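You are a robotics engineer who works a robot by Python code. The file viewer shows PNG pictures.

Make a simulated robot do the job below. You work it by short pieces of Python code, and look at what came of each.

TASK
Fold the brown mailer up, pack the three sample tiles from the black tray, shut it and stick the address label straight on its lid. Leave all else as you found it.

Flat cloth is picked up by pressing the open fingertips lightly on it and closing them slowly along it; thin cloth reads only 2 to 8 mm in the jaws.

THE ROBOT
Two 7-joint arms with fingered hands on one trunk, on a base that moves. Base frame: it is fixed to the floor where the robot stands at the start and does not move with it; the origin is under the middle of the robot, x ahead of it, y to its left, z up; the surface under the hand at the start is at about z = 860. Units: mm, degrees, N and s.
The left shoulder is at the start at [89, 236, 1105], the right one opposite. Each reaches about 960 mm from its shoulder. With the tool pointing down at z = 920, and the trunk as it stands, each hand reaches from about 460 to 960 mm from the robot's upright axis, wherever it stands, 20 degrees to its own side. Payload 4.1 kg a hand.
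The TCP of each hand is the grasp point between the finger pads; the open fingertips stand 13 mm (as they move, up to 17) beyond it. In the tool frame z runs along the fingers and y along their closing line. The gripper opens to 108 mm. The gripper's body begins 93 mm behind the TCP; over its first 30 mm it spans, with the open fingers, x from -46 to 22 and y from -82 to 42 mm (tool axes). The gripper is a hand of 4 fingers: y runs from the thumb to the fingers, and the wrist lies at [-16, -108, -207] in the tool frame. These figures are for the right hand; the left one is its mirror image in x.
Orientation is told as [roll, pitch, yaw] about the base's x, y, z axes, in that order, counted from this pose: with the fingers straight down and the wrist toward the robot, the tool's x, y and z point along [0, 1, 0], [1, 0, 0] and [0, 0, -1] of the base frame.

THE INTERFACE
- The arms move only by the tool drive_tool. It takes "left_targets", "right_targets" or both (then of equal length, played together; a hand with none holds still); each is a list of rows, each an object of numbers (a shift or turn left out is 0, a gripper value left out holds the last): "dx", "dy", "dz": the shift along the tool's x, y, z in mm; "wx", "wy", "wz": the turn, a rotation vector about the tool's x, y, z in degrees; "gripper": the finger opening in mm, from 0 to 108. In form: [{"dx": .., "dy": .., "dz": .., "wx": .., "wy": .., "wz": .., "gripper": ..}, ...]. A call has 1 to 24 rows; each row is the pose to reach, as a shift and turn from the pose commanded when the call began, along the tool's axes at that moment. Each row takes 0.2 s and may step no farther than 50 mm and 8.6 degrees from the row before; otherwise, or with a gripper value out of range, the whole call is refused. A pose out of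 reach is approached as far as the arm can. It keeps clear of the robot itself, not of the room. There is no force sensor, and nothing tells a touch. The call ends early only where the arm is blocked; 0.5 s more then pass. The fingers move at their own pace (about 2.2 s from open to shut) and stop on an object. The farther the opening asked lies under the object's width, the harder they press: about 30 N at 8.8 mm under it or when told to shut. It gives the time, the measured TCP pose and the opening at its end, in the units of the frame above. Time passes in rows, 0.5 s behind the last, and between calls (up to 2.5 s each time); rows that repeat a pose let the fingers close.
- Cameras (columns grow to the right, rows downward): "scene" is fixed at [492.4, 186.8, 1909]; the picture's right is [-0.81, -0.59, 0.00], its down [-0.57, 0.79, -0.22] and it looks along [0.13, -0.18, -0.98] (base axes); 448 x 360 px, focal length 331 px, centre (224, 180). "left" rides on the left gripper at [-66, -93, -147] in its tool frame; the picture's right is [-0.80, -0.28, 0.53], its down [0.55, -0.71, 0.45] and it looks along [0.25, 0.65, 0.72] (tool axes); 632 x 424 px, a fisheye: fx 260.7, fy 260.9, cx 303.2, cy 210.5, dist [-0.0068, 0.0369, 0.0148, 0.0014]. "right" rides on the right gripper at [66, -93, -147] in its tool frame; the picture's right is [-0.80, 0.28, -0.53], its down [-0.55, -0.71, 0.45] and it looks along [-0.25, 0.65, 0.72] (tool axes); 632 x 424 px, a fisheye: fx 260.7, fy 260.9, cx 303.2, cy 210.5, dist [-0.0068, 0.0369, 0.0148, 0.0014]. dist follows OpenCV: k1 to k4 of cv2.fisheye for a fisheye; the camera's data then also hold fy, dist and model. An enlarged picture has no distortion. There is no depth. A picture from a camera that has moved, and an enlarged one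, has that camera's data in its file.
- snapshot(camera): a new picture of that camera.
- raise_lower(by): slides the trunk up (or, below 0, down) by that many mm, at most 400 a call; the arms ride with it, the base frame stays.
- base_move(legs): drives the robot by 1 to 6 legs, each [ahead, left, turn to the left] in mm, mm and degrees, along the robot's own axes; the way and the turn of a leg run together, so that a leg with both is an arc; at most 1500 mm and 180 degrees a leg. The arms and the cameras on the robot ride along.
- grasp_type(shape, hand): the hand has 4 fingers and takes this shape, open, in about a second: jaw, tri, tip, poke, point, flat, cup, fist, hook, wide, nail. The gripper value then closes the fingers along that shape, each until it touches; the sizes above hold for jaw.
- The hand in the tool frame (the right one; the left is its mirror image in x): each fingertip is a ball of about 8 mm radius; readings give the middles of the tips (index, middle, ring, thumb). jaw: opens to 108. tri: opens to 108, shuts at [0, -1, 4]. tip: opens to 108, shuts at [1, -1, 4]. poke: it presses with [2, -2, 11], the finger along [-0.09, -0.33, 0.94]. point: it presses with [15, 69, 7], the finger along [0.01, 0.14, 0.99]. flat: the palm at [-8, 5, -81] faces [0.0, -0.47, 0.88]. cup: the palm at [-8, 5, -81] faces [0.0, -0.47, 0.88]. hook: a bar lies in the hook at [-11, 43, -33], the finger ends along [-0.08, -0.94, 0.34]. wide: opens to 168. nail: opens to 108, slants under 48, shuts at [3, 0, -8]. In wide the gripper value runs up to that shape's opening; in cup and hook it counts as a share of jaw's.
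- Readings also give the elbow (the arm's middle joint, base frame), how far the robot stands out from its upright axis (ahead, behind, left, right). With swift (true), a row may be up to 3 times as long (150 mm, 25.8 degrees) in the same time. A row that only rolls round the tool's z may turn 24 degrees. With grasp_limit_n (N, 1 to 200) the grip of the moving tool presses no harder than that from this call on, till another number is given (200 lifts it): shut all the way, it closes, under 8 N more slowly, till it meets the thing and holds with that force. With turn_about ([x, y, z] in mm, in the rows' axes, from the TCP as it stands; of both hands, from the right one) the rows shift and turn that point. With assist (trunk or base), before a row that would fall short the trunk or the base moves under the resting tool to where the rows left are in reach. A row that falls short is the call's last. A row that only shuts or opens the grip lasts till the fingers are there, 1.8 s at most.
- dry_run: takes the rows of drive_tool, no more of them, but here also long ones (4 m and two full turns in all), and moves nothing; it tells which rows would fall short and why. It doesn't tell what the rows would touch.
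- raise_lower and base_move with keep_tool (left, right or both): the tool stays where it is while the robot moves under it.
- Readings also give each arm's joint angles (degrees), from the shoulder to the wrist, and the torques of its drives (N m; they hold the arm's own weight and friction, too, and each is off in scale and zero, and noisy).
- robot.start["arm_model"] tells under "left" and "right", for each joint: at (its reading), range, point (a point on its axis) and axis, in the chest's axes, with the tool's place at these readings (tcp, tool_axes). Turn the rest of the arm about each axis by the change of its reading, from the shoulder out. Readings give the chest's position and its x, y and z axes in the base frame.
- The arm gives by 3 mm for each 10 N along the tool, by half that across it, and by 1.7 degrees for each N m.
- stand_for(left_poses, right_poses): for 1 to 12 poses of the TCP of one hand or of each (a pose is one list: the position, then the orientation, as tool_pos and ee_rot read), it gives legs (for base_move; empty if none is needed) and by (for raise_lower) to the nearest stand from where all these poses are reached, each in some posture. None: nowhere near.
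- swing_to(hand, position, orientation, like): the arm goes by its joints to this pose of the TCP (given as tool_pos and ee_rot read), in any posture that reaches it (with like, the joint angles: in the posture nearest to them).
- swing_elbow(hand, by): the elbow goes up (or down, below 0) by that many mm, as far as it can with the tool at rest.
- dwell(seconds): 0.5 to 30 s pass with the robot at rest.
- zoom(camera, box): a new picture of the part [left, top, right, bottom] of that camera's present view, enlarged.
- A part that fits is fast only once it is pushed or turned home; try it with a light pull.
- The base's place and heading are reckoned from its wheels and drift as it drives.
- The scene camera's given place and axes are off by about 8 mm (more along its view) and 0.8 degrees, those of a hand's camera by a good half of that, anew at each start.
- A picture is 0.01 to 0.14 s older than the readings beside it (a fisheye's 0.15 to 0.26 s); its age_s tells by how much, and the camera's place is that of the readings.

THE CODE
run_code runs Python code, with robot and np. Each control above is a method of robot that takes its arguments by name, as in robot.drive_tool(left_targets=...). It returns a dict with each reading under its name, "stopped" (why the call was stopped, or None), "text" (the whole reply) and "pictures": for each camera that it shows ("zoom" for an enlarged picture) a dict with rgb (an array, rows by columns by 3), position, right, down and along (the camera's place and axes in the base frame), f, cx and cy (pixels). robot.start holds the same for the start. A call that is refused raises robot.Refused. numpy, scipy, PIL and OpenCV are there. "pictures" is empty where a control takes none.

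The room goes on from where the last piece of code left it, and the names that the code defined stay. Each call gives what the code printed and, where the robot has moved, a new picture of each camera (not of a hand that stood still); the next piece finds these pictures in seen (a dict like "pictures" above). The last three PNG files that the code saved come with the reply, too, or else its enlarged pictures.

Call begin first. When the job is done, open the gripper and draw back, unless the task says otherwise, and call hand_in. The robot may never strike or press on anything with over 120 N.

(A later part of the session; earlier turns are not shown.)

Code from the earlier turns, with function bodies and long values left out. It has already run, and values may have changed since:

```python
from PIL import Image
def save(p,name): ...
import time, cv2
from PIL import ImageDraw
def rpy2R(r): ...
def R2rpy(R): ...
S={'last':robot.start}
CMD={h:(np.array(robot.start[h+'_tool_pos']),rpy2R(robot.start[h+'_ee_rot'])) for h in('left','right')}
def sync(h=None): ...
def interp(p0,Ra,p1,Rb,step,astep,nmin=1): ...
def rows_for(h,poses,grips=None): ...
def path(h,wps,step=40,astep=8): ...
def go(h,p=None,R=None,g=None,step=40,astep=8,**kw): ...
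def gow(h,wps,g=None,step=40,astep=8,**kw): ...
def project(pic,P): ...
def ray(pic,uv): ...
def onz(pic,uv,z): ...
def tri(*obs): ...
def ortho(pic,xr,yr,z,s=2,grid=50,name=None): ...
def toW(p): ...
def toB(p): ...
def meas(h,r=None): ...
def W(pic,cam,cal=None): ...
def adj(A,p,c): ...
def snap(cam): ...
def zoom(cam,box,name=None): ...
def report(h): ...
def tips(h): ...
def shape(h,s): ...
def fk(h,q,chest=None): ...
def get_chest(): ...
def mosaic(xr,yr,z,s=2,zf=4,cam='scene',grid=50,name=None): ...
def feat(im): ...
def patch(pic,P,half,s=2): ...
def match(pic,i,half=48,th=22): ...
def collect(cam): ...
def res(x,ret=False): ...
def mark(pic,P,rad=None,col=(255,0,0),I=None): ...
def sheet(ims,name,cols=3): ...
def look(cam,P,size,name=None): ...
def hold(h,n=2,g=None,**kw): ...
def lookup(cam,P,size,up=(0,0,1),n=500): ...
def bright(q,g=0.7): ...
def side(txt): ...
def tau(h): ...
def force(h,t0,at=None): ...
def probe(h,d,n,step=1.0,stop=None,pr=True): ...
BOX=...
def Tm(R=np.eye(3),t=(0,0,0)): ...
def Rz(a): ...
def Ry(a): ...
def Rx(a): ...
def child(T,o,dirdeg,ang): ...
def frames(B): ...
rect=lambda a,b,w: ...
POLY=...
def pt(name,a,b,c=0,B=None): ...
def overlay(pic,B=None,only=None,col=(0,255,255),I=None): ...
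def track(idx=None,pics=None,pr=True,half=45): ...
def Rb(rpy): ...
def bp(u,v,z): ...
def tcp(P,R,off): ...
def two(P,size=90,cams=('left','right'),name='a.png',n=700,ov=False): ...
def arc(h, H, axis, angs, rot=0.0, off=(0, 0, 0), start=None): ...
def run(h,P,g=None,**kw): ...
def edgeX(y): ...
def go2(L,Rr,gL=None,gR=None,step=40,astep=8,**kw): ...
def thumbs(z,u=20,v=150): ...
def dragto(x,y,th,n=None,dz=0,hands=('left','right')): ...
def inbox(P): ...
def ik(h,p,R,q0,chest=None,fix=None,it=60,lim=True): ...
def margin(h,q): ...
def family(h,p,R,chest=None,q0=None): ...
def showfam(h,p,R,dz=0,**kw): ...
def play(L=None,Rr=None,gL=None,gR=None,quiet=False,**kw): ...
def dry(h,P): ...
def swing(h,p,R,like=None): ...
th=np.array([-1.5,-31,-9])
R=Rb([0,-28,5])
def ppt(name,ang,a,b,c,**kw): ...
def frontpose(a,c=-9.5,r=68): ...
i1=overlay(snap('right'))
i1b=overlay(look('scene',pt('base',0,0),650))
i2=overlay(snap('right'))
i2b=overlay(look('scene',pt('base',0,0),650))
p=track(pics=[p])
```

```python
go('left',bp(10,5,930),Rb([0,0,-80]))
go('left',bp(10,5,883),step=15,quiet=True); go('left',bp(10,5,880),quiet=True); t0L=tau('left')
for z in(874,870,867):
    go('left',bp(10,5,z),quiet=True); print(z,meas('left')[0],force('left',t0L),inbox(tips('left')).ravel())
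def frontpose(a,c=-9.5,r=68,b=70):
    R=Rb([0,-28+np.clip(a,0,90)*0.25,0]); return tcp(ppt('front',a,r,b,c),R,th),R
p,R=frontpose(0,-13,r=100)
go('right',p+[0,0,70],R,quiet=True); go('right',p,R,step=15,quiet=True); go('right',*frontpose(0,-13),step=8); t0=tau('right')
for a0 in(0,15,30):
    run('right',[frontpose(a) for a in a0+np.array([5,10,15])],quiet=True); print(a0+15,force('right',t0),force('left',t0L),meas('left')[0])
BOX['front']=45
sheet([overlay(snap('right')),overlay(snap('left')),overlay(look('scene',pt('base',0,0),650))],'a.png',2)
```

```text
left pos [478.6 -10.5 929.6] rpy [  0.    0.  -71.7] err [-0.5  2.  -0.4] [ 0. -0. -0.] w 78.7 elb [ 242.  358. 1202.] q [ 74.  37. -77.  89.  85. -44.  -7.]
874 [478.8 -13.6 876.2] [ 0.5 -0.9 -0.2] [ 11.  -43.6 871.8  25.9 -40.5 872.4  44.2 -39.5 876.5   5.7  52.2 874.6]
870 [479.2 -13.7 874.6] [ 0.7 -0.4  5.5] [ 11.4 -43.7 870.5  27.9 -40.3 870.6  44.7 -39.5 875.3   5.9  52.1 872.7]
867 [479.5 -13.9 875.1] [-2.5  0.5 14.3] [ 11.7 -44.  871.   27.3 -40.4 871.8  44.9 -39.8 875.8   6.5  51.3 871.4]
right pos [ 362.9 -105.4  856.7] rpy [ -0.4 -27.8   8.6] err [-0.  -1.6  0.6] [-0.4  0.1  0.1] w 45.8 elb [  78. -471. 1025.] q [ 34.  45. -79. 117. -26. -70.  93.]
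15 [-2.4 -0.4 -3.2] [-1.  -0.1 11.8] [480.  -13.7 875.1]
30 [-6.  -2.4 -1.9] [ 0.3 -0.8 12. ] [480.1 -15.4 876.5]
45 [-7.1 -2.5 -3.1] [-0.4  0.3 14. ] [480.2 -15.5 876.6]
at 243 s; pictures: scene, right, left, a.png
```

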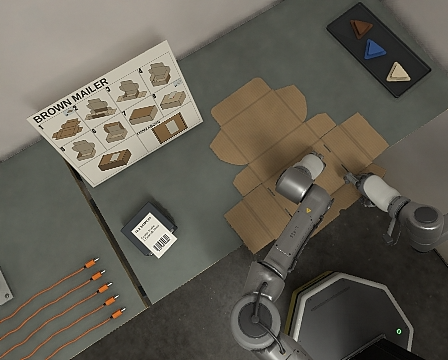

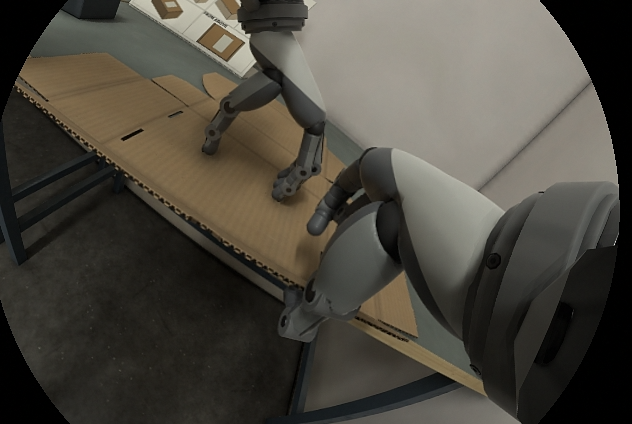

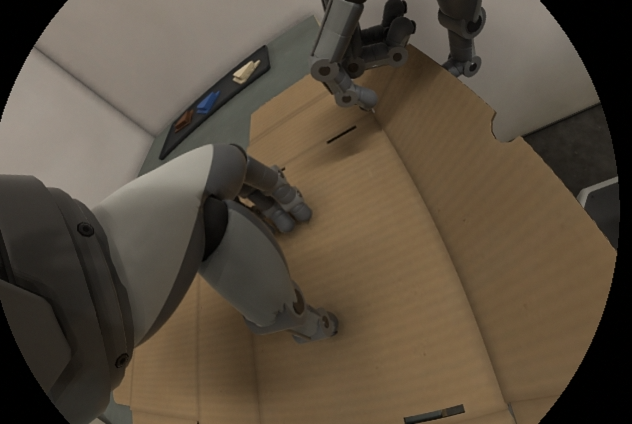

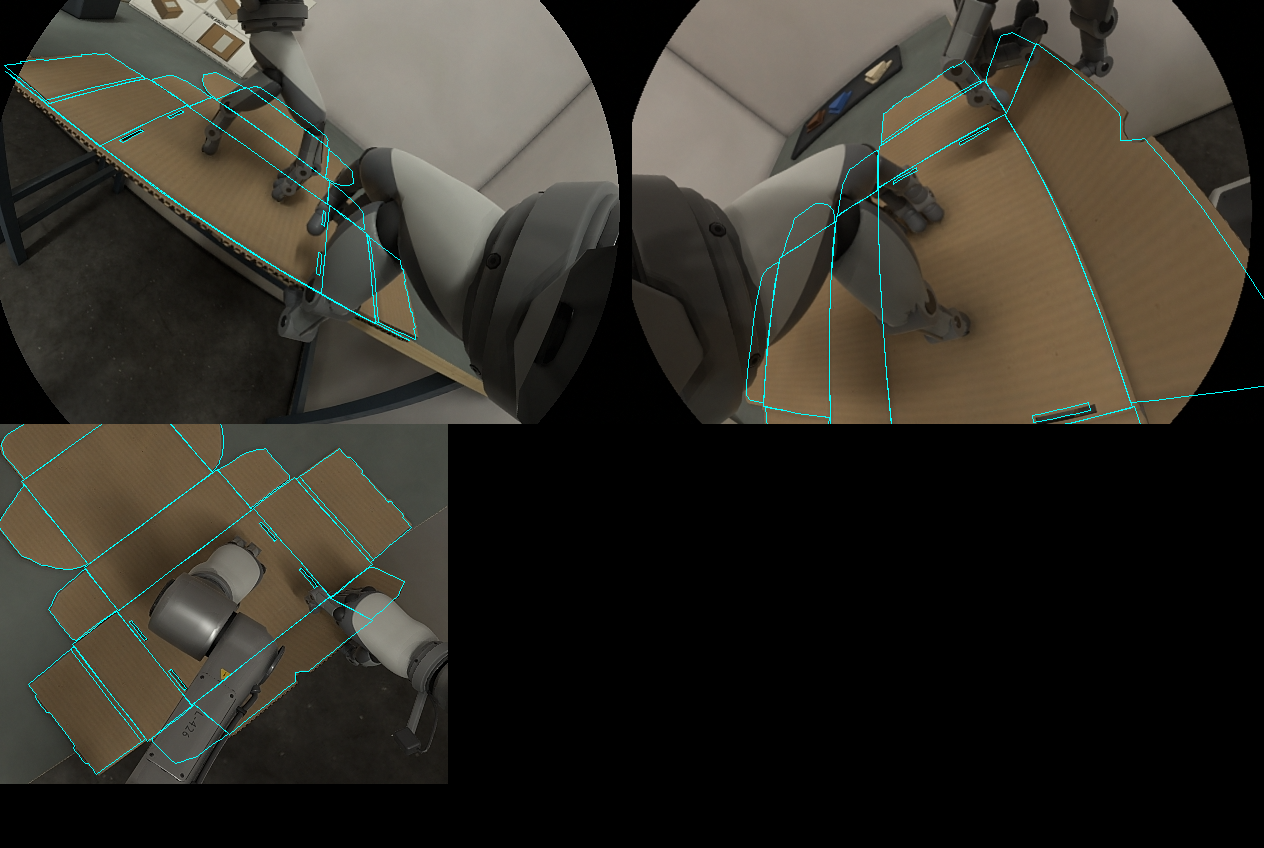

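```python
def edgescore(pic,B,names,G=None,hinge=False):
    F=frames(B); tot=0
    if 'G' not in pic:
        im=cv2.GaussianBlur(pic['rgb'].astype('f4'),(0,0),1.0)
        pic['G']=(cv2.Sobel(im,cv2.CV_32F,1,0),cv2.Sobel(im,cv2.CV_32F,0,1))
    gx,gy=pic['G']; h,w=gx.shape[:2]
    for k in names:
        poly=POLY[k]; P=np.array([F[k]@[a,b,0,1] for a,b in poly+poly[:1]])[:,:3]
        for i in range(len(poly)):
            if not hinge and k!='base' and poly[i][0]==0 and poly[(i+1)%len(poly)][0]==0: continue
            n=max(2,int(np.linalg.norm(P[i+1]-P[i])/3)); Q=np.linspace(P[i],P[i+1],n+1)
            if ((Q-pic['position'])@pic['along']).min()<5: continue
            uv=project(pic,Q); d=np.diff(uv,axis=0); d/=np.linalg.norm(d,axis=1)[:,None]+1e-9; m=(uv[1:]+uv[:-1])/2
            ok=(m[:,0]>1)&(m[:,0]<w-2)&(m[:,1]>1)&(m[:,1]<h-2)
            if not ok.any(): continue
            m=m[ok].astype('f4'); d=d[ok]
            a=cv2.remap(gx,m[None,:,0].copy(),m[None,:,1].copy(),cv2.INTER_LINEAR)[0]; b=cv2.remap(gy,m[None,:,0].copy(),m[None,:,1].copy(),cv2.INTER_LINEAR)[0]
            gn=np.linalg.norm(a*d[:,1:2]-b*d[:,0:1],axis=1); gt=np.linalg.norm(a*d[:,0:1]+b*d[:,1:2],axis=1)
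            tot+=np.sqrt(np.clip(gn-gt,0,120)).sum()
    return tot
def scan(pics,key,names,lo,hi,step=1,setit=True,hinge=False):
    vals=np.arange(lo,hi+1e-6,step); sc=np.array([[edgescore(p,BOX|{key:v},names,hinge=hinge) for v in vals] for p in pics])
    tot=sc.sum(0); best=vals[tot.argmax()]
    print(key,'%.1f'%best,'each',vals[sc.argmax(1)],'peak/median %.2f'%(tot.max()/np.median(tot)))
    if setit: BOX[key]=float(best)
    return best
def views(size=600,c=None):
    robot.dwell(seconds=0.5)
    return [look('scene',pt('base',0,0,30) if c is None else c,size),snap('left'),snap('right')]
def show(V,name='a.png',raw='b.png'):
    sheet([overlay(v) for v in V],name)
    if raw: sheet([bright(v,0.8) for v in V],raw)
go('left',bp(10,5,865),quiet=True)
run('right',[frontpose(a) for a in np.arange(50,96,5)])
V=views(); scan(V,'front',['front','eFL','eFR'],60,110)
run('right',[frontpose(a) for a in np.arange(90,39,-5)])
V=views(); scan(V,'front',['front','eFL','eFR'],30,110); show(V,raw=None)
```

```text
right pos [425.  -96.7 925. ] rpy [-0.7 -5.6  8.7] err [-1.9 -2.2 -0.1] [-0.7 -0.2  0.3] w 45.8 elb [ 168. -445. 1116.] q [ 54.  46. -71. 117.  22. -76.  78.]
front 94.0 each [62. 93. 68.] peak/median 2.02
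right pos [ 374.1 -103.3  901. ] rpy [ -0.2 -17.7   8.3] err [ 0.8 -1.   1. ] [-0.2  0.3 -0.1] w 45.0 elb [ 115. -466. 1063.] q [ 43.  47. -76. 124.  -4. -76.  86.]
front 58.0 each [93. 54. 44.] peak/median 1.65
at 250 s; pictures: scene, right, a.png
```

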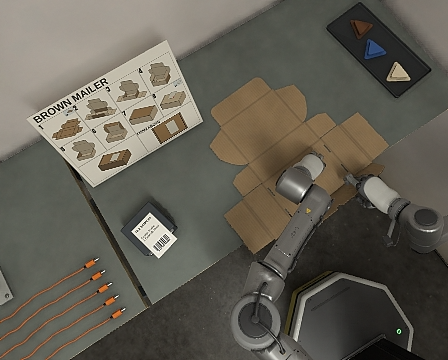

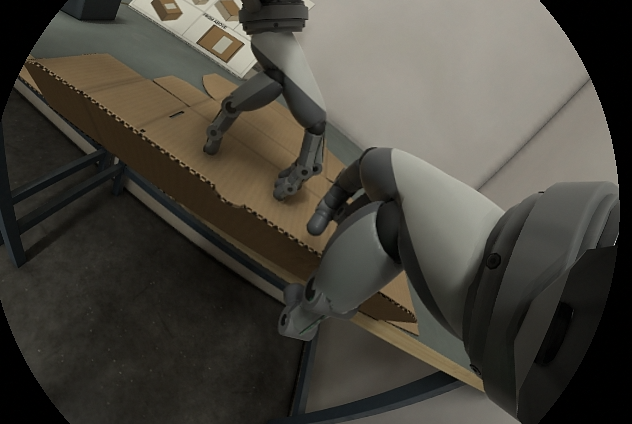

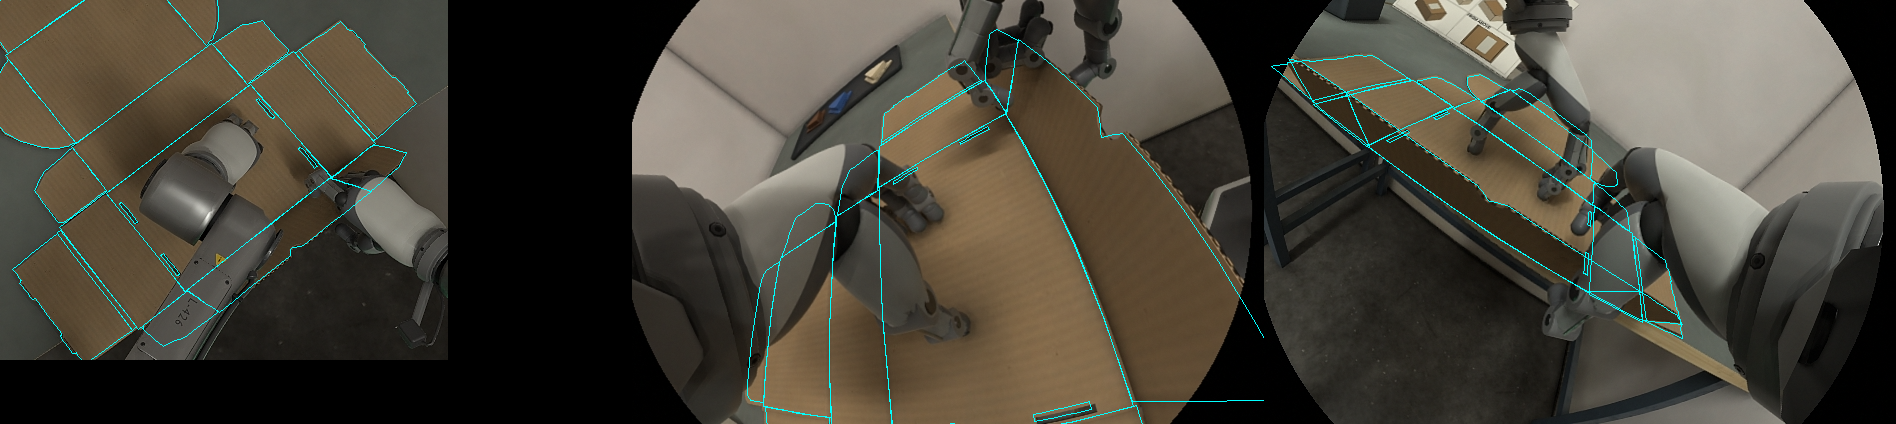

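```python
from matplotlib.path import Path as MPath
```

```text
Traceback (most recent call last):
  File "code38", line 2, in <module>
    from matplotlib.path import Path as MPath
ModuleNotFoundError: No module named 'matplotlib'
at 250 s; pictures: none, as the robot has not moved
```

```python
def handcaps(shp,w=45):
    it=lambda xs,ys:np.array([np.interp(w,xs,[y[i] for y in ys]) for i in range(len(ys[0]))])
    MCP=[(10,36,-83),(-12,38,-85),(-33,33,-85)]
    curl=[[(-11,34,-35),(-10,3,-32),(-10,-4,-50)],[(-29,29,-38),(-28,2,-42),(-27,-8,-59)]]
    if shp in('jaw','tip','tri'):
        F=[[np.r_[x,it([0,42,108],[(33,-35),(46,-34),(60,-41)])+[0,dz]],np.r_[x,it([0,42,108],[(19,-8),(39,-8),(63,-10)])+[0,dz]],np.r_[x,it([0,108],[(8,4),(61.5,4)])+[0,dz]]] for x,dz in((9,0),(-10,0),(-28,-4))]
        T=[np.r_[2,it([0,42,108],[(-36,-46),(-45,-48),(-52,-49)])],np.r_[-2,it([0,42,108],[(-20,-13),(-38,-13),(-60,-14)])],it([0,108],[(1,-9,3),(-7,-61,2)])]
        if shp=='tip':
            F[1:]=curl; F[0][2][0]=0; F[0][1][0]=2; F[0][0][0]=5
    elif shp=='nail':
        F=[[np.r_[5,it([0,45],[(39,-35),(55.6,-41.6)])],np.r_[2,it([0,45],[(22,-11),(44,-16)])],it([0,45],[(4,5,-8),(0,30,-8)])]]+curl
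        T=[np.r_[3,it([0,45],[(-30,-46),(-45,-47)])],np.r_[0,it([0,45],[(-28,-10),(-53.6,-12)])],it([0,45],[(3,-5,-9),(-1.5,-31,-9)])]
    elif shp=='poke':
        F=[[(6,22.4,-33),(4,12,-8.4),(2,3,3.5)]]+curl; T=[(8,-48,-49),(8,-20,-23),(7,0,-41)]
    elif shp=='point':
        F=[[(13,59.6,-40),(14,67,-15.6),(15,70,-1.5)]]+curl; T=[(12,-14,-48),(12,16,-26),(12,41,-27)]
    elif shp=='flat':
        F=[[(12,74,-54),(13,92,-38),(13.5,103,-26)],[(-12,76,-48),(-12,96,-26),(-12,106,-13)],[(-34,68,-52),(-35,86,-30),(-35,96,-18)]]; T=[(14,12,-62),(14,39,-40),(14,52,-29)]
    elif shp=='wide':
        F=[[(x,80,-60+dz),(x,88,-33+dz),(x,91,-19+dz)] for x,dz in((9,0),(-10,0),(-28,-4))]; T=[(0,-52,-50),(-5,-68,-22),(-10,-90,-16)]
    C=[]
    for n,m,f in zip(('index','middle','ring'),MCP,F):
        C+=[(n+'0',m,f[0],10),(n+'1',f[0],f[1],9),(n+'2',f[1],f[2],8.3)]
    C+=[('thumb0',(8,-33,-98),T[0],14),('thumb1',T[0],T[1],10),('thumb2',T[1],T[2],8.5)]
    for x in(6,-12,-30): C+=[('palm',(x,24,-89),(x*.6-6,-20,-112),16),('palm',(x*.6-6,-20,-112),(x*.3-11,-58,-130),23)]
    for a in np.arange(0,360,45):
        o=27*(np.cos(np.radians(a))*np.array([1,0,0])+np.sin(np.radians(a))*np.array([0,.794,-.607]))
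        C+=[('flange',np.array([-16,-68,-152])+o,np.array([-16,-85,-175])+o,18)]
    C+=[('wrist',(-16,-100,-197),(-16,-135,-243),54),('cam',(72,-104,-160),(72,-104,-160),28),('cam',(60,-108,-175),(20,-108,-200),14)]
    return C
_HS={}
def handsph(h,shp,w=45):
    key=(h,shp,round(w))
    if key not in _HS:
        N=[];P=[];Rd=[]
        for n,a,b,r in handcaps(shp,w):
            a=np.array(a,float); b=np.array(b,float); k=int(np.ceil(np.linalg.norm(b-a)/(r*0.6)))+1
            for q in np.linspace(a,b,k): N.append(n); P.append(q); Rd.append(r)
        P=np.array(P)
        if h=='left': P[:,0]*=-1
        _HS[key]=(np.array(N),P,np.array(Rd,float))
    return _HS[key]
def polydist(poly,Q):
    A=np.array(poly,float); Bv=np.roll(A,-1,0)-A; d=Q[:,None,:2]-A[None]
    t=np.clip((d*Bv).sum(-1)/((Bv**2).sum(-1)+1e-9),0,1); e=np.linalg.norm(d-t[...,None]*Bv,axis=-1).min(1)
    y=Q[:,1:2]; c=((A[:,1]>y)!=(A[:,1]+Bv[:,1]>y))&(Q[:,0:1]<A[:,0]+(y-A[:,1])*Bv[:,0]/(Bv[:,1]+1e-12))
    e[c.sum(1)%2==1]=0; return np.hypot(e,Q[:,2])
def clear(h,pose,shp,w=45,B=None,skip=(),other=None,top=3,F=None):
    N,P,Rd=handsph(h,shp,w); Pw=pose[0]+P@pose[1].T; F=F or frames(B or BOX); out=[]
    def add(k,d):
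        d=d.copy()
        for sk,sn in skip:
            if sk==k or sk=='*': d[np.char.startswith(N,sn)]=1e3
        i=d.argmin(); out.append((round(float(d[i]),1),k,str(N[i])))
    for k,poly in POLY.items():
        Q=(Pw-F[k][:3,3])@F[k][:3,:3]; add(k,polydist(poly,Q)-Rd-1)
    add('table',np.hypot(np.maximum(edgeX(Pw[:,1])-Pw[:,0],0),np.maximum(Pw[:,2]-860,0))-Rd)
    if other is not None:
        oh='left' if h=='right' else 'right'; N2,P2,R2=handsph(oh,other[1],other[2]); P2=other[0][0]+P2@other[0][1].T
        D=np.linalg.norm(Pw[:,None]-P2[None],axis=-1)-Rd[:,None]-R2[None]; i,j=np.unravel_index(D.argmin(),D.shape); out.append((round(float(D[i,j]),1),'other '+str(N2[j]),str(N[i])))
    return sorted(out)[:top]
def drawhand(pic,h,pose,shp,w=45,I=None,col=(255,255,0)):
    N,P,Rd=handsph(h,shp,w); Pw=pose[0]+P@pose[1].T; I=I or Image.fromarray(pic['rgb'].copy()); D=ImageDraw.Draw(I,'RGBA')
    for p,r in zip(Pw,Rd):
        d=p-pic['position']
        if d@pic['along']<10: continue
        u,v=project(pic,p)[0]; rr=r*pic['f']/np.linalg.norm(d); D.ellipse([u-rr,v-rr,u+rr,v+rr],outline=col+(110,))
    return I
z=bright(lookup('right',meas('left')[0]+[0,30,70],260,n=700)); z2=bright(lookup('scene',meas('right')[0]+[-60,0,70],400,up=(1,0,0),n=700))
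sheet([drawhand(z,'left',meas('left'),'jaw',80),drawhand(z2,'right',meas('right'),'nail',45)],'a.png')
print(clear('left',meas('left'),'jaw',80,other=(meas('right'),'nail',45),top=6))
```

```text
[(0.5, 'base', 'index2'), (4.0, 'table', 'index2'), (28.3, 'back', 'ring2'), (59.3, 'other index0', 'index0'), (67.0, 'sideL', 'thumb1'), (68.3, 'sideR', 'index1')]
at 250 s; pictures: a.png
```

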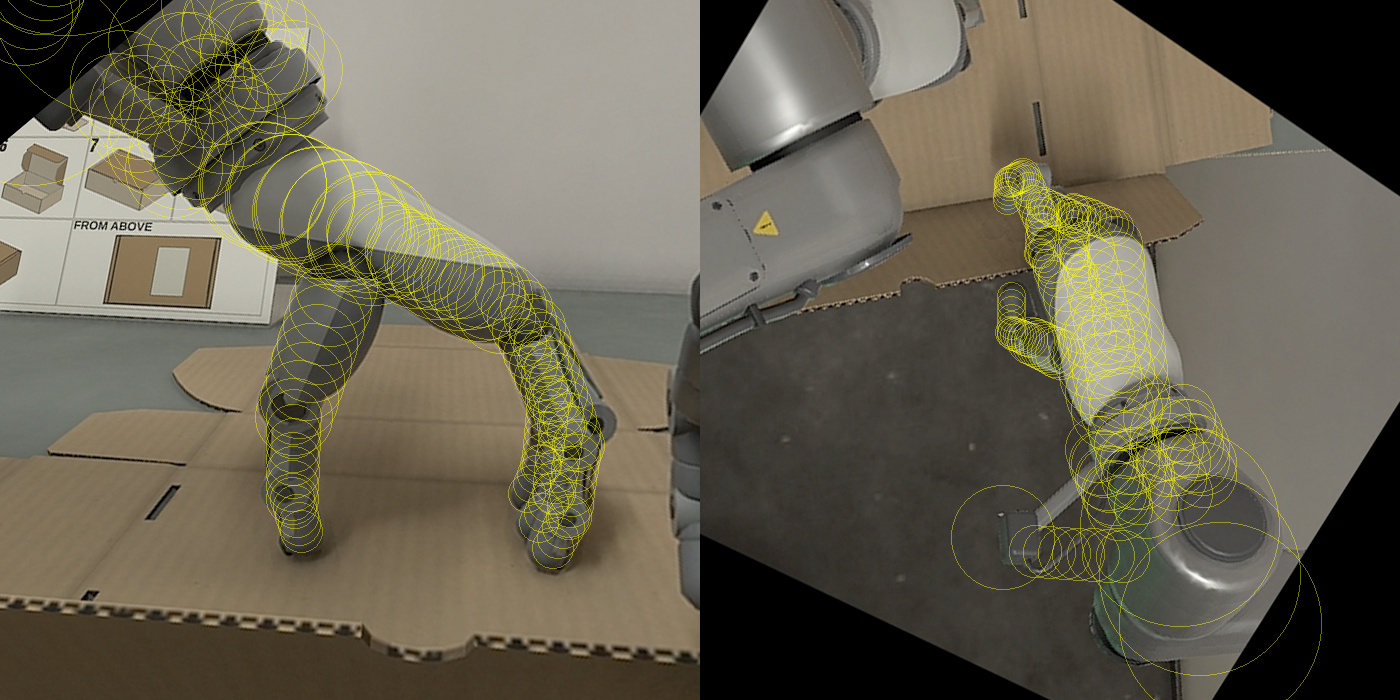

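```python
def tilted(a,B=None):
    B=dict(B or BOX); H=pt('base',81.7,0,0,B); c=H+Rz(B['th'])@Ry(a)@[-81.7,0,0]
    B.update(x=c[0],y=c[1],z=c[2],pitch=a,back=a); return B
BOX['front']=57
def pinchpose(B,r=58,b=45,follow=1.0):
    F=frames(B)['front']; p=(F@[r,b,0,1])[:3]; a=B['front']+B.get('pitch',0)
    return p,Rb([0,(a-90)*follow,0])
def reach(h,poses,pr=True):
    q=np.array(S['last'][h+'_joint angles']); out=[]
    for p,R in poses:
        q,ok,pts=ik(h,p,R,q); m=margin(h,q); out.append(ok)
        if pr: print('   ',h,'ok' if ok else 'NO',q.round(),'margin %.0f j%d'%(m.min(),m.argmin()+1),'elb',pts[3].round())
    return all(out)
for yaw in(-90,-100):
  PL=(bp(118,15,874),Rb([0,0,yaw])); reach('left',[PL])
  for a in(0,40,60,70,80):
    B=tilted(a); PR=pinchpose(B)
    print(yaw,a,clear('left',PL,'jaw',80,B,skip=[('back',''),('table','')],other=(PR,'jaw',2),top=3))
reach('right',[pinchpose(tilted(a)) for a in(0,20,40,60,70,80)])
```

```text
left NO [ 77.   6. -45.  16.  93. -67. -71.] margin 14 j4 elb [ 245.  205. 1150.]
-90 0 [(9.0, 'lid', 'ring2'), (19.0, 'base', 'index2'), (51.8, 'eBL', 'thumb1')]
-90 40 [(9.0, 'lid', 'ring2'), (19.0, 'base', 'index2'), (51.7, 'front', 'cam')]
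-90 60 [(-1.6, 'front', 'cam'), (-1.3, 'eFL', 'cam'), (9.0, 'lid', 'ring2')]
-90 70 [(-23.7, 'front', 'cam'), (-22.2, 'eFL', 'cam'), (-2.0, 'base', 'cam')]
-90 80 [(-30.7, 'front', 'wrist'), (-28.5, 'eFL', 'wrist'), (-16.1, 'base', 'cam')]
    left NO [ 77.   6. -44.  16.  93. -73. -79.] margin 14 j4 elb [ 244.  214. 1143.]
-100 0 [(11.3, 'base', 'index2'), (16.3, 'lid', 'ring2'), (52.8, 'eBL', 'thumb1')]
-100 40 [(11.3, 'base', 'index2'), (16.3, 'lid', 'ring2'), (52.8, 'eBL', 'thumb1')]
-100 60 [(11.3, 'base', 'index2'), (15.4, 'eFL', 'cam'), (15.9, 'front', 'cam')]
-100 70 [(-8.4, 'eFL', 'cam'), (-7.3, 'front', 'cam'), (11.3, 'base', 'index2')]
-100 80 [(-28.7, 'eFL', 'cam'), (-22.3, 'front', 'cam'), (-13.8, 'sideL', 'cam')]
    right ok [ 38.  43. -78. 121. -27. -76.  92.] margin 23 j4 elb [  97. -453. 1024.]
    right ok [ 52.  44. -69. 126.  14. -85.  81.] margin 18 j4 elb [ 164. -439. 1098.]
    right ok [ 67.  41. -61. 111.  51. -88.  70.] margin 27 j6 elb [ 217. -400. 1175.]
    right ok [ 80.  31. -60.  77.  74. -93.  51.] margin 22 j6 elb [ 257. -310. 1234.]
    right ok [ 88.  17. -62.  42.  81. -96.  32.] margin 19 j6 elb [ 264. -207. 1264.]
    right NO [ 97.   1. -72.   2.  90. -95.  12.] margin 0 j4 elb [ 256. -150. 1280.]
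at 250 s; pictures: none, as the robot has not moved
```

```python
def reach(h,poses,pr=True,shift=(0,0,0),q=None):
    q=np.array(S['last'][h+'_joint angles']) if q is None else np.array(q,float); out=[]; cp,cR=get_chest()
    for p,R in poses:
        q,ok,pts=ik(h,p,R,q,(cp+np.array(shift),cR)); m=margin(h,q); out.append(ok)
        if pr: print('   ',h,'ok' if ok else 'NO',q.round(),'margin %.0f j%d'%(m.min(),m.argmin()+1),'elb',pts[3].round())
    return all(out)
def Rt(tilt,rpy): return Rz(BOX['th'])@Ry(tilt)@rpy2R(rpy)
sh=(130,0,0)
for tilt in(15,25):
  PL=(bp(115,15,874),Rt(tilt,[0,0,-88])); reach('left',[PL],shift=sh)
  for a in(0,60,70,80):
    B=tilted(a); PR=pinchpose(B)
    print(tilt,a,clear('left',PL,'tip',80,B,skip=[('back','index'),('back','thumb'),('table','')],other=(PR,'jaw',2),top=3))
reach('right',[pinchpose(tilted(a)) for a in(0,20,40,60,70,80)],shift=sh)
```

```text
left ok [ 70.  31. -73.  71. 111. -57. -35.] margin 53 j5 elb [ 368.  330. 1165.]
15 0 [(25.3, 'base', 'index2'), (29.4, 'back', 'ring0'), (29.9, 'lid', 'ring0')]
15 60 [(25.3, 'base', 'index2'), (25.3, 'front', 'cam'), (25.7, 'eFL', 'cam')]
15 70 [(-2.3, 'front', 'cam'), (-1.5, 'eFL', 'cam'), (25.3, 'base', 'index2')]
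15 80 [(-26.5, 'front', 'cam'), (-21.8, 'eFL', 'cam'), (9.9, 'base', 'cam')]
    left ok [ 71.  25. -70.  55. 120. -68. -41.] margin 44 j5 elb [ 375.  289. 1159.]
25 0 [(22.3, 'back', 'ring0'), (22.3, 'lid', 'ring0'), (24.6, 'base', 'index2')]
25 60 [(22.3, 'back', 'ring0'), (22.3, 'lid', 'ring0'), (24.6, 'base', 'index2')]
25 70 [(20.6, 'front', 'cam'), (21.2, 'eFL', 'cam'), (22.3, 'back', 'ring0')]
25 80 [(-7.7, 'front', 'cam'), (-6.6, 'eFL', 'cam'), (22.3, 'back', 'ring0')]
    right ok [ 29.  42. -89. 134. -41. -91.  89.] margin 10 j4 elb [ 179. -457.  988.]
    right NO [  40.   38.  -70.  144.    1. -105.   79.] margin 0 j4 elb [ 248. -425. 1021.]
    right ok [  51.   35.  -49.  135.   42. -111.   75.] margin 4 j6 elb [ 311. -391. 1077.]
    right ok [  63.   30.  -42.  109.   65. -114.   66.] margin 1 j6 elb [ 356. -343. 1131.]
    right ok [  69.   27.  -43.   91.   72. -115.   59.] margin 0 j6 elb [ 374. -310. 1162.]
    right ok [  76.   21.  -46.   69.   77. -115.   49.] margin 0 j6 elb [ 389. -261. 1199.]
at 250 s; pictures: none, as the robot has not moved
```

```python
for sh in((90,0,0),(100,0,60),(90,-30,30)):
  print(sh)
  PL=(bp(115,25,874),Rt(22,[0,0,-85])); reach('left',[PL],shift=sh)
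  reach('right',[pinchpose(tilted(a),b=55,follow=0.7) for a in(0,10,20,30,45,70)],shift=sh)
for a in(0,60,70):
    B=tilted(a); PR=pinchpose(B,b=55,follow=0.7)
    print(a,clear('left',PL,'tip',80,B,skip=[('back','index'),('back','thumb'),('table','')],other=(PR,'jaw',2),top=3), clear('right',PR,'jaw',4,B,skip=[('front','index2'),('front','thumb2'),('front','middle2'),('front','ring2')]))
```

```text
(90, 0, 0)
    left ok [ 73.  21. -68.  43. 118. -70. -45.] margin 41 j4 elb [ 340.  258. 1164.]
    right ok [ 36.  45. -82. 135. -21. -89.  88.] margin 9 j4 elb [ 173. -465. 1022.]
    right ok [ 41.  45. -76. 140.  -4. -94.  85.] margin 4 j4 elb [ 204. -458. 1047.]
    right ok [ 47.  45. -69. 140.  14. -97.  83.] margin 4 j4 elb [ 234. -450. 1077.]
    right ok [ 53.  44. -62. 137.  31. -98.  81.] margin 7 j4 elb [ 260. -439. 1109.]
    right ok [ 61.  43. -56. 125.  51. -98.  76.] margin 17 j6 elb [ 291. -417. 1151.]
    right ok [ 74.  35. -54.  94.  71. -99.  59.] margin 16 j6 elb [ 334. -347. 1206.]
(100, 0, 60)
    left ok [ 70.  15. -67.  33. 117. -69. -52.] margin 31 j4 elb [ 341.  229. 1193.]
    right ok [ 30.  43. -85. 128. -28. -82.  91.] margin 16 j4 elb [ 154. -465. 1058.]
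    right ok [ 35.  44. -80. 133. -12. -87.  87.] margin 11 j4 elb [ 184. -460. 1078.]
    right ok [ 41.  44. -74. 136.   4. -91.  84.] margin 8 j4 elb [ 217. -453. 1105.]
    right ok [ 47.  43. -68. 134.  21. -93.  82.] margin 10 j4 elb [ 247. -443. 1134.]
    right ok [ 56.  42. -61. 125.  43. -94.  76.] margin 19 j4 elb [ 285. -422. 1177.]
    right ok [ 69.  34. -58.  96.  67. -95.  61.] margin 20 j6 elb [ 335. -355. 1233.]
(90, -30, 30)
    left ok [ 71.  20. -68.  38. 118. -71. -51.] margin 36 j4 elb [ 335.  228. 1179.]
    right ok [ 35.  39. -85. 129. -23. -88.  89.] margin 15 j4 elb [ 176. -466. 1029.]
    right ok [ 40.  39. -79. 134.  -8. -93.  85.] margin 10 j4 elb [ 205. -458. 1050.]
    right ok [ 45.  38. -71. 135.   9. -97.  83.] margin 9 j4 elb [ 234. -449. 1076.]
    right ok [ 51.  38. -64. 133.  25. -99.  80.] margin 11 j4 elb [ 260. -437. 1104.]
    right ok [  58.   36.  -57.  122.   45. -100.   75.] margin 15 j6 elb [ 293. -415. 1145.]
    right ok [  71.   29.  -53.   91.   66. -100.   60.] margin 15 j6 elb [ 336. -348. 1206.]
0 [(24.0, 'back', 'ring0'), (24.0, 'lid', 'ring0'), (24.9, 'base', 'thumb2')] [(8.2, 'front', 'thumb1'), (32.1, 'eFR', 'ring2'), (43.8, 'base', 'middle2')]
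60 [(24.0, 'back', 'ring0'), (24.0, 'lid', 'ring0'), (24.9, 'base', 'thumb2')] [(9.0, 'front', 'ring1'), (32.1, 'eFR', 'ring2'), (45.0, 'base', 'thumb2')]
70 [(8.3, 'eFL', 'cam'), (8.3, 'front', 'cam'), (24.0, 'back', 'ring0')] [(8.2, 'front', 'ring1'), (32.1, 'eFR', 'ring2'), (44.5, 'base', 'thumb2')]
at 250 s; pictures: none, as the robot has not moved
```

```python
go('right',CMD['right'][0]+[0,0,70],step=15,quiet=True)
go('right',[420,-170,1010],Rb([0,-10,0]),quiet=True)
go('left',CMD['left'][0]+[0,0,40],step=10,quiet=True); go('left',[530,130,1000],Rb([0,0,-60]),quiet=True)
shape('left','tip'); shape('right','jaw')
S['last']=robot.raise_lower(by=30,keep_tool='both'); 
r=robot.base_move(legs=[[100,0,0]],keep_tool='both'); S['last']=r; sync(); print(r['robot x, y, heading'],r['stopped']); report('left'); report('right')
BACKIDX=[0,1,2,3,5,6,7,9,11,12,13,14,15,16,19,20,21]
track(idx=BACKIDX,pics=[look('left',pt('base',0,0),420)]); track(idx=BACKIDX,pics=[look('right',pt('base',0,0),420)]); p=track(idx=BACKIDX)
V=views(); scan(V,'front',['front','eFL','eFR'],40,75); show(V,raw=None)
```

```text
left tip [[-1.0, 59.8, 4.0], [8.7, -4.0, -47.5], [27.0, -7.8, -56.4], [7.3, -60.6, 2.2]] 102.1
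right jaw [[6.6, 60.9, 4.3], [-10.3, 52.9, 4.8], [-28.4, 52.8, 1.3], [-7.3, -59.7, 2.5]] 99.6
[-92.6, 106.0, -24.7] None
left pos [ 530.1  131.1 1001.7] rpy [ -0.   -0.2 -51.7] err [0. 0. 0.] [0. 0. 0.] w 102.3 elb [ 265.  494. 1262.] q [ 70.  60. -77. 115.  68. -44.  24.]
right pos [ 419.9 -169.6 1010.5] rpy [-0.4 -9.9  8.7] err [0. 0. 0.] [0. 0. 0.] w 103.3 elb [ 197. -531. 1168.] q [ 46.  62. -68. 144.  17. -83.  83.]
box [470.4 -20.3   8.6] 13 med res 1.1
box [469.5 -17.4   8.5] 16 med res 0.7
box [470.6 -18.9   8.5] 12 med res 0.4
front 57.0 each [57. 54. 68.] peak/median 1.82
at 263 s; pictures: scene, right, left, a.png
```

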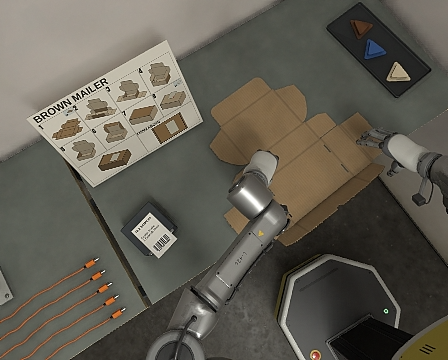

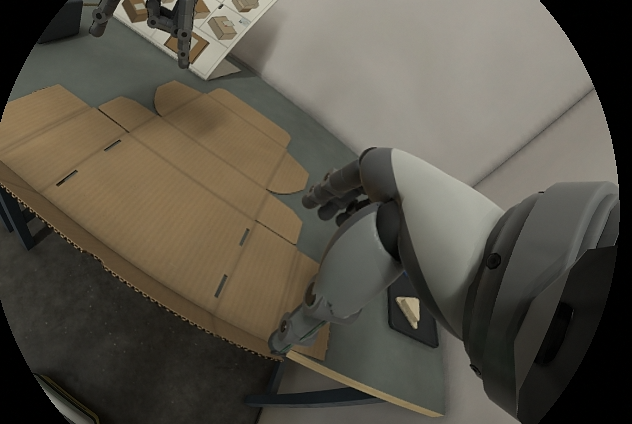

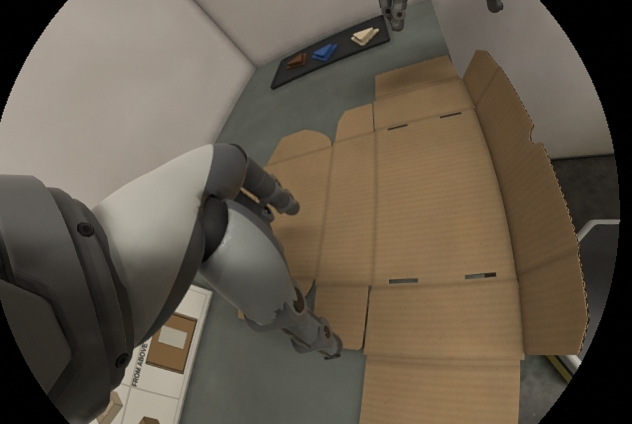

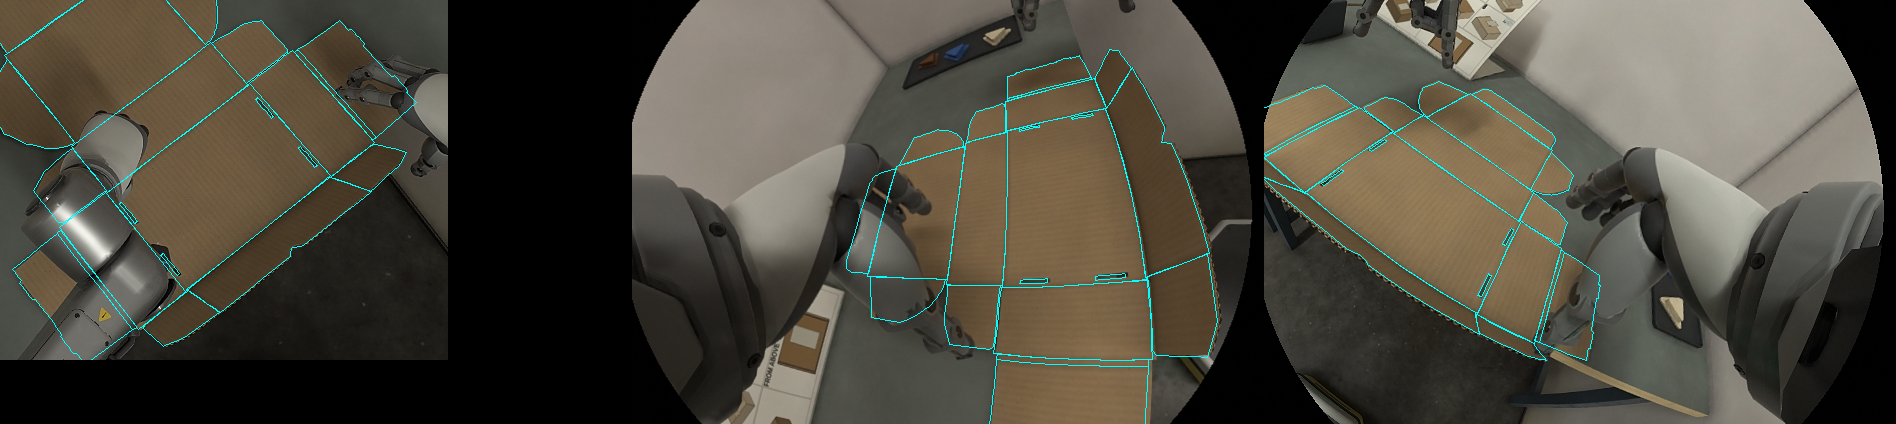

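```python
RP=Rt(22,[0,0,-85])
go('left',bp(115,15,920),RP,g=80); go('left',bp(115,15,884),step=12,quiet=True); go('left',bp(115,15,881),quiet=True); t0L=tau('left')
for z in(875,871,868):
    go('left',bp(115,15,z),quiet=True); print(z,meas('left')[0],force('left',t0L),inbox(tips('left'))[[0,3]].ravel())
pre=pinchpose(BOX,r=98,b=55,follow=0.7); pin=pinchpose(BOX,r=60,b=55,follow=0.7)
print(dry('right',[(bp(-110,-90,975),pre[1]),pre,pin]))
gow('right',[(bp(-110,-90,975),pre[1]),pre],g=40); hold('right',2,40,quiet=True)
go('right',*pin,step=10)
two(pin[0],size=140,ov=True,cams=('right','left'))
```

```text
left pos [581.7   8.5 919.1] rpy [-22.2   1.8 -76.9] err [-0.4 -4.4 -0.9] [-0.1  0.3 -0.1] w 82.1 elb [ 349.  292. 1191.] q [ 72.  25. -66.  56. 114. -68. -36.]
875 [583.   11.7 877.2] [0.4 0.5 3. ] [117.5 -34.4 871.4 115.2  61.7 873.9]
871 [582.6   8.7 875.6] [0.5 0.4 9. ] [116.5 -36.3 870.6 114.4  58.9 872. ]
868 [582.6   9.  875.5] [-1.   0.8 16. ] [116.5 -36.  870.5 114.4  59.2 871.9]
dry right ok
True
right pos [344.8 -93.8 945.8] rpy [ -0.1 -23.4   8.6] err [-0.4 -0.4  1.1] [-0.  -0.3  0. ] w 45.1 elb [ 115. -450.  984.] q [ 22.  39. -72. 140. -26. -90.  74.]
right pos [365.9 -90.4 912.5] rpy [ -0.1 -23.2   8.6] err [ 0.2 -0.1 -0.3] [-0.1 -0.1  0. ] w 40.3 elb [ 112. -450.  985.] q [ 22.  40. -72. 134. -26. -83.  76.]
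at 272 s; pictures: scene, right, left, a.png
```

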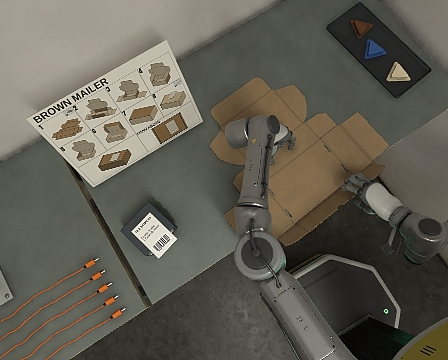

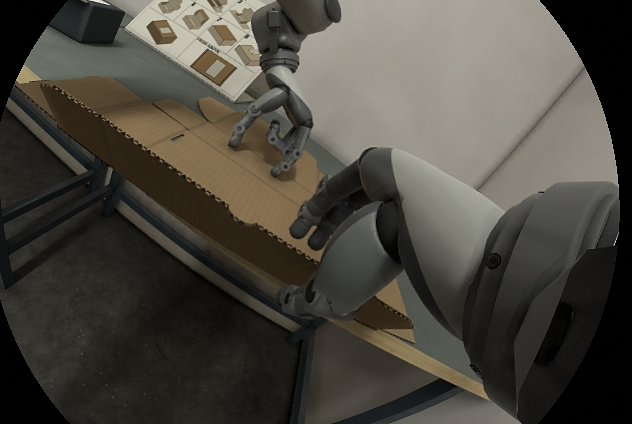

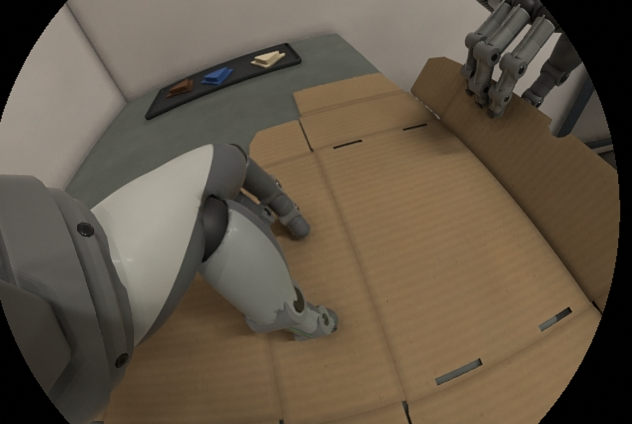

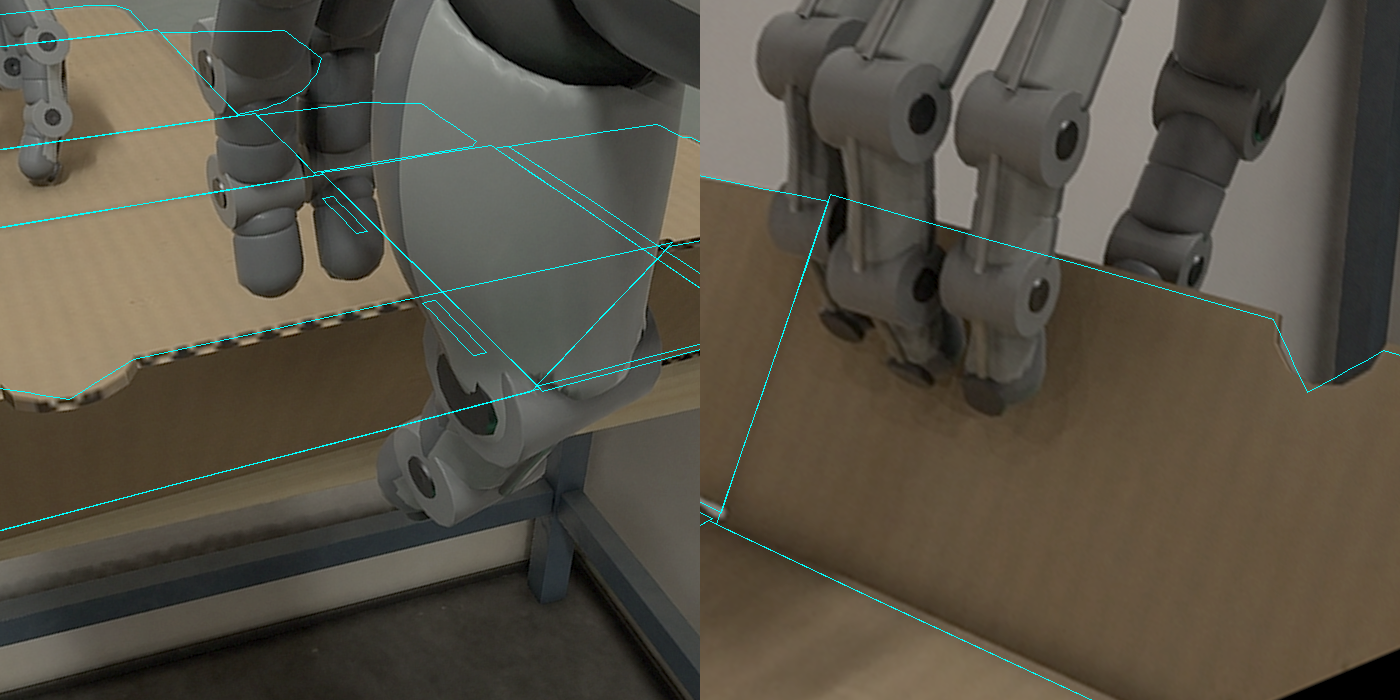

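```python
S['last']=robot.swing_elbow(hand='right',by=70); report('right')
hold('right',3,0,grasp_limit_n=12); print(S['last']['right_fingertips'])
B0=dict(BOX)
def tiltpose(a): return pinchpose(tilted(a,B0),r=60,b=55,follow=0.7)
P=[tiltpose(a) for a in np.arange(3.5,70.1,3.5)]
if dry('right',P):
    run('right',P[:10]); print(force('left',t0L),S['last']['right_fingertips'])
    BOX.update(tilted(35,B0)); V=views(); show(V,raw=None)
```

```text
right pos [365.7 -90.3 912.4] rpy [  0.1 -23.4   8.5] err [ 0.1  0.  -0.4] [ 0.1 -0.3 -0. ] w 40.3 elb [ 192. -471. 1051.] q [ 38.  46. -89. 134. -24. -89.  94.]
right pos [366.  -90.4 912.6] rpy [ -0.1 -23.3   8.7] err [ 0.3 -0.1 -0.2] [-0.1 -0.2  0.1] w 0.0 elb [ 189. -469. 1056.] q [ 38.  46. -89. 134. -24. -88.  94.]
[[9.4, 3.6, 3.6], [-9.3, 4.0, 4.1], [-26.6, 2.4, 1.1], [0.8, -10.6, 2.8]]
dry right ok
right pos [ 429.1  -79.8 1015.8] rpy [0.2 1.6 8.6] err [-0.1  0.9 -0.4] [0.2 0.2 0.1] w 0.0 elb [ 279. -445. 1164.] q [ 58.  47. -67. 136.  36. -93.  85.]
[-1.7  4.3 19.9] [[7.7, 3.1, 3.9], [-10.2, 3.7, 3.9], [-27.9, 3.5, 1.3], [0.8, -10.6, 2.8]]
at 278 s; pictures: scene, right, a.png
```

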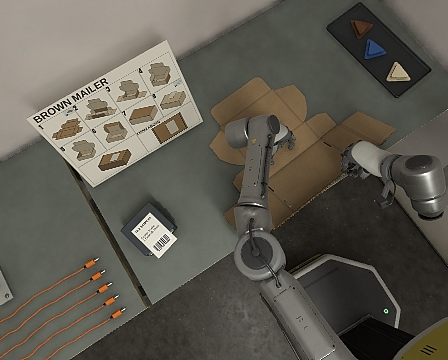

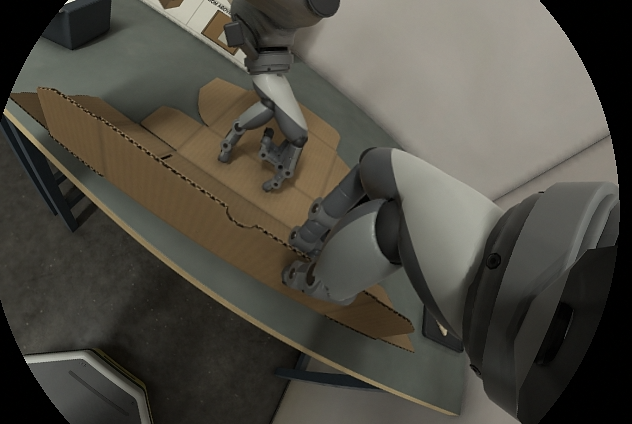

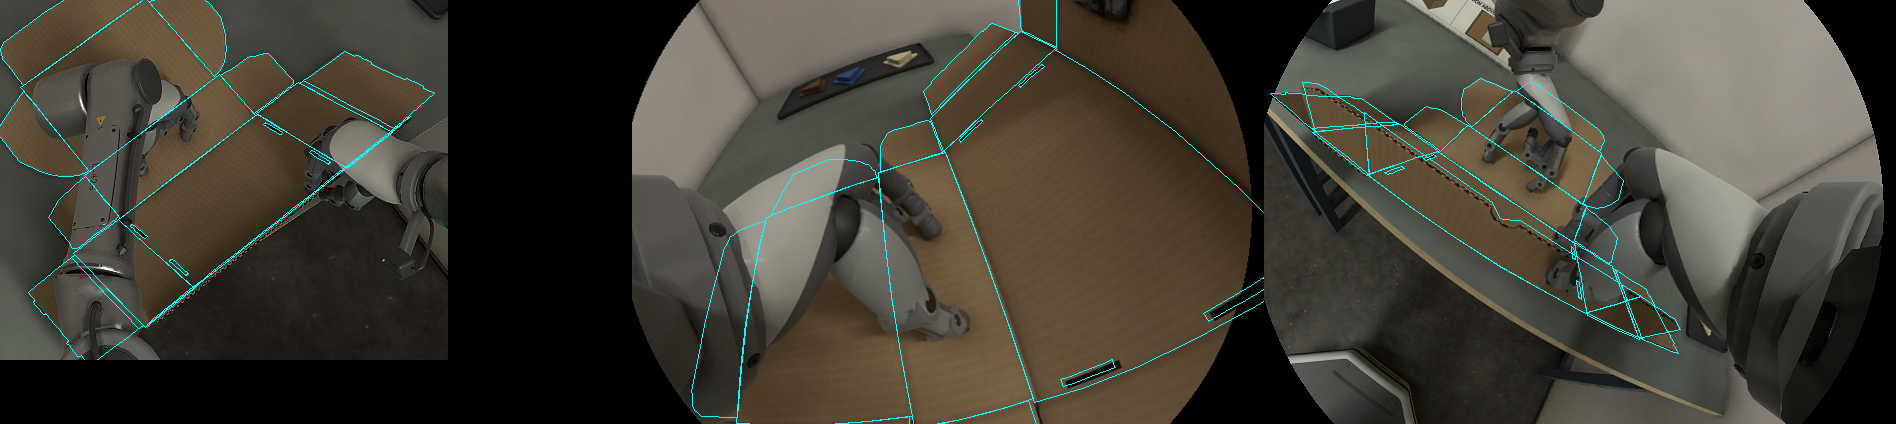

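```python
def armclear(h,B=None,q=None):
    _,_,pts,_=fk(h,S['last'][h+'_joint angles'] if q is None else q); Pw=np.r_[np.linspace(pts[3],pts[5],15),np.linspace(pts[4],pts[5],10)]; F=frames(B or BOX)
    return sorted((round(float((polydist(poly,(Pw-F[k][:3,3])@F[k][:3,:3])-55).min()),1),k) for k,poly in POLY.items())[:2]
for a in(50,60,66,70): print(a,armclear('left',tilted(a,B0)),clear('left',meas('left'),'tip',80,tilted(a,B0),skip=[('back',''),('table',''),('lid','')],top=2))
run('right',P[10:19]); print(force('left',t0L),S['last']['right_fingertips'])
BOX.update(tilted(66.5,B0)); V=views(); show(V,raw=None)
```

```text
50 [(38.3, 'eFL'), (65.4, 'front')] [(26.9, 'base', 'thumb2'), (52.8, 'eBL', 'thumb2')]
60 [(11.3, 'eFL'), (39.9, 'front')] [(26.9, 'base', 'thumb2'), (38.7, 'front', 'cam')]
66 [(-3.5, 'eFL'), (26.1, 'front')] [(19.3, 'front', 'cam'), (20.5, 'eFL', 'cam')]
70 [(-12.4, 'eFL'), (16.4, 'front')] [(7.4, 'front', 'cam'), (8.8, 'eFL', 'cam')]
right pos [ 525.6  -65.2 1062.9] rpy [ 0.1 23.7  8.5] err [-2.3  0.8  0.5] [ 0.1  0.3 -0.1] w 0.0 elb [ 333. -374. 1233.] q [ 73.  39. -60. 103.  71. -94.  66.]
[-1.   3.8 18. ] [[9.0, 2.6, 4.0], [-10.2, 3.7, 3.9], [-26.6, 2.9, 1.1], [0.8, -10.6, 2.8]]
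at 281 s; pictures: scene, right, a.png
```

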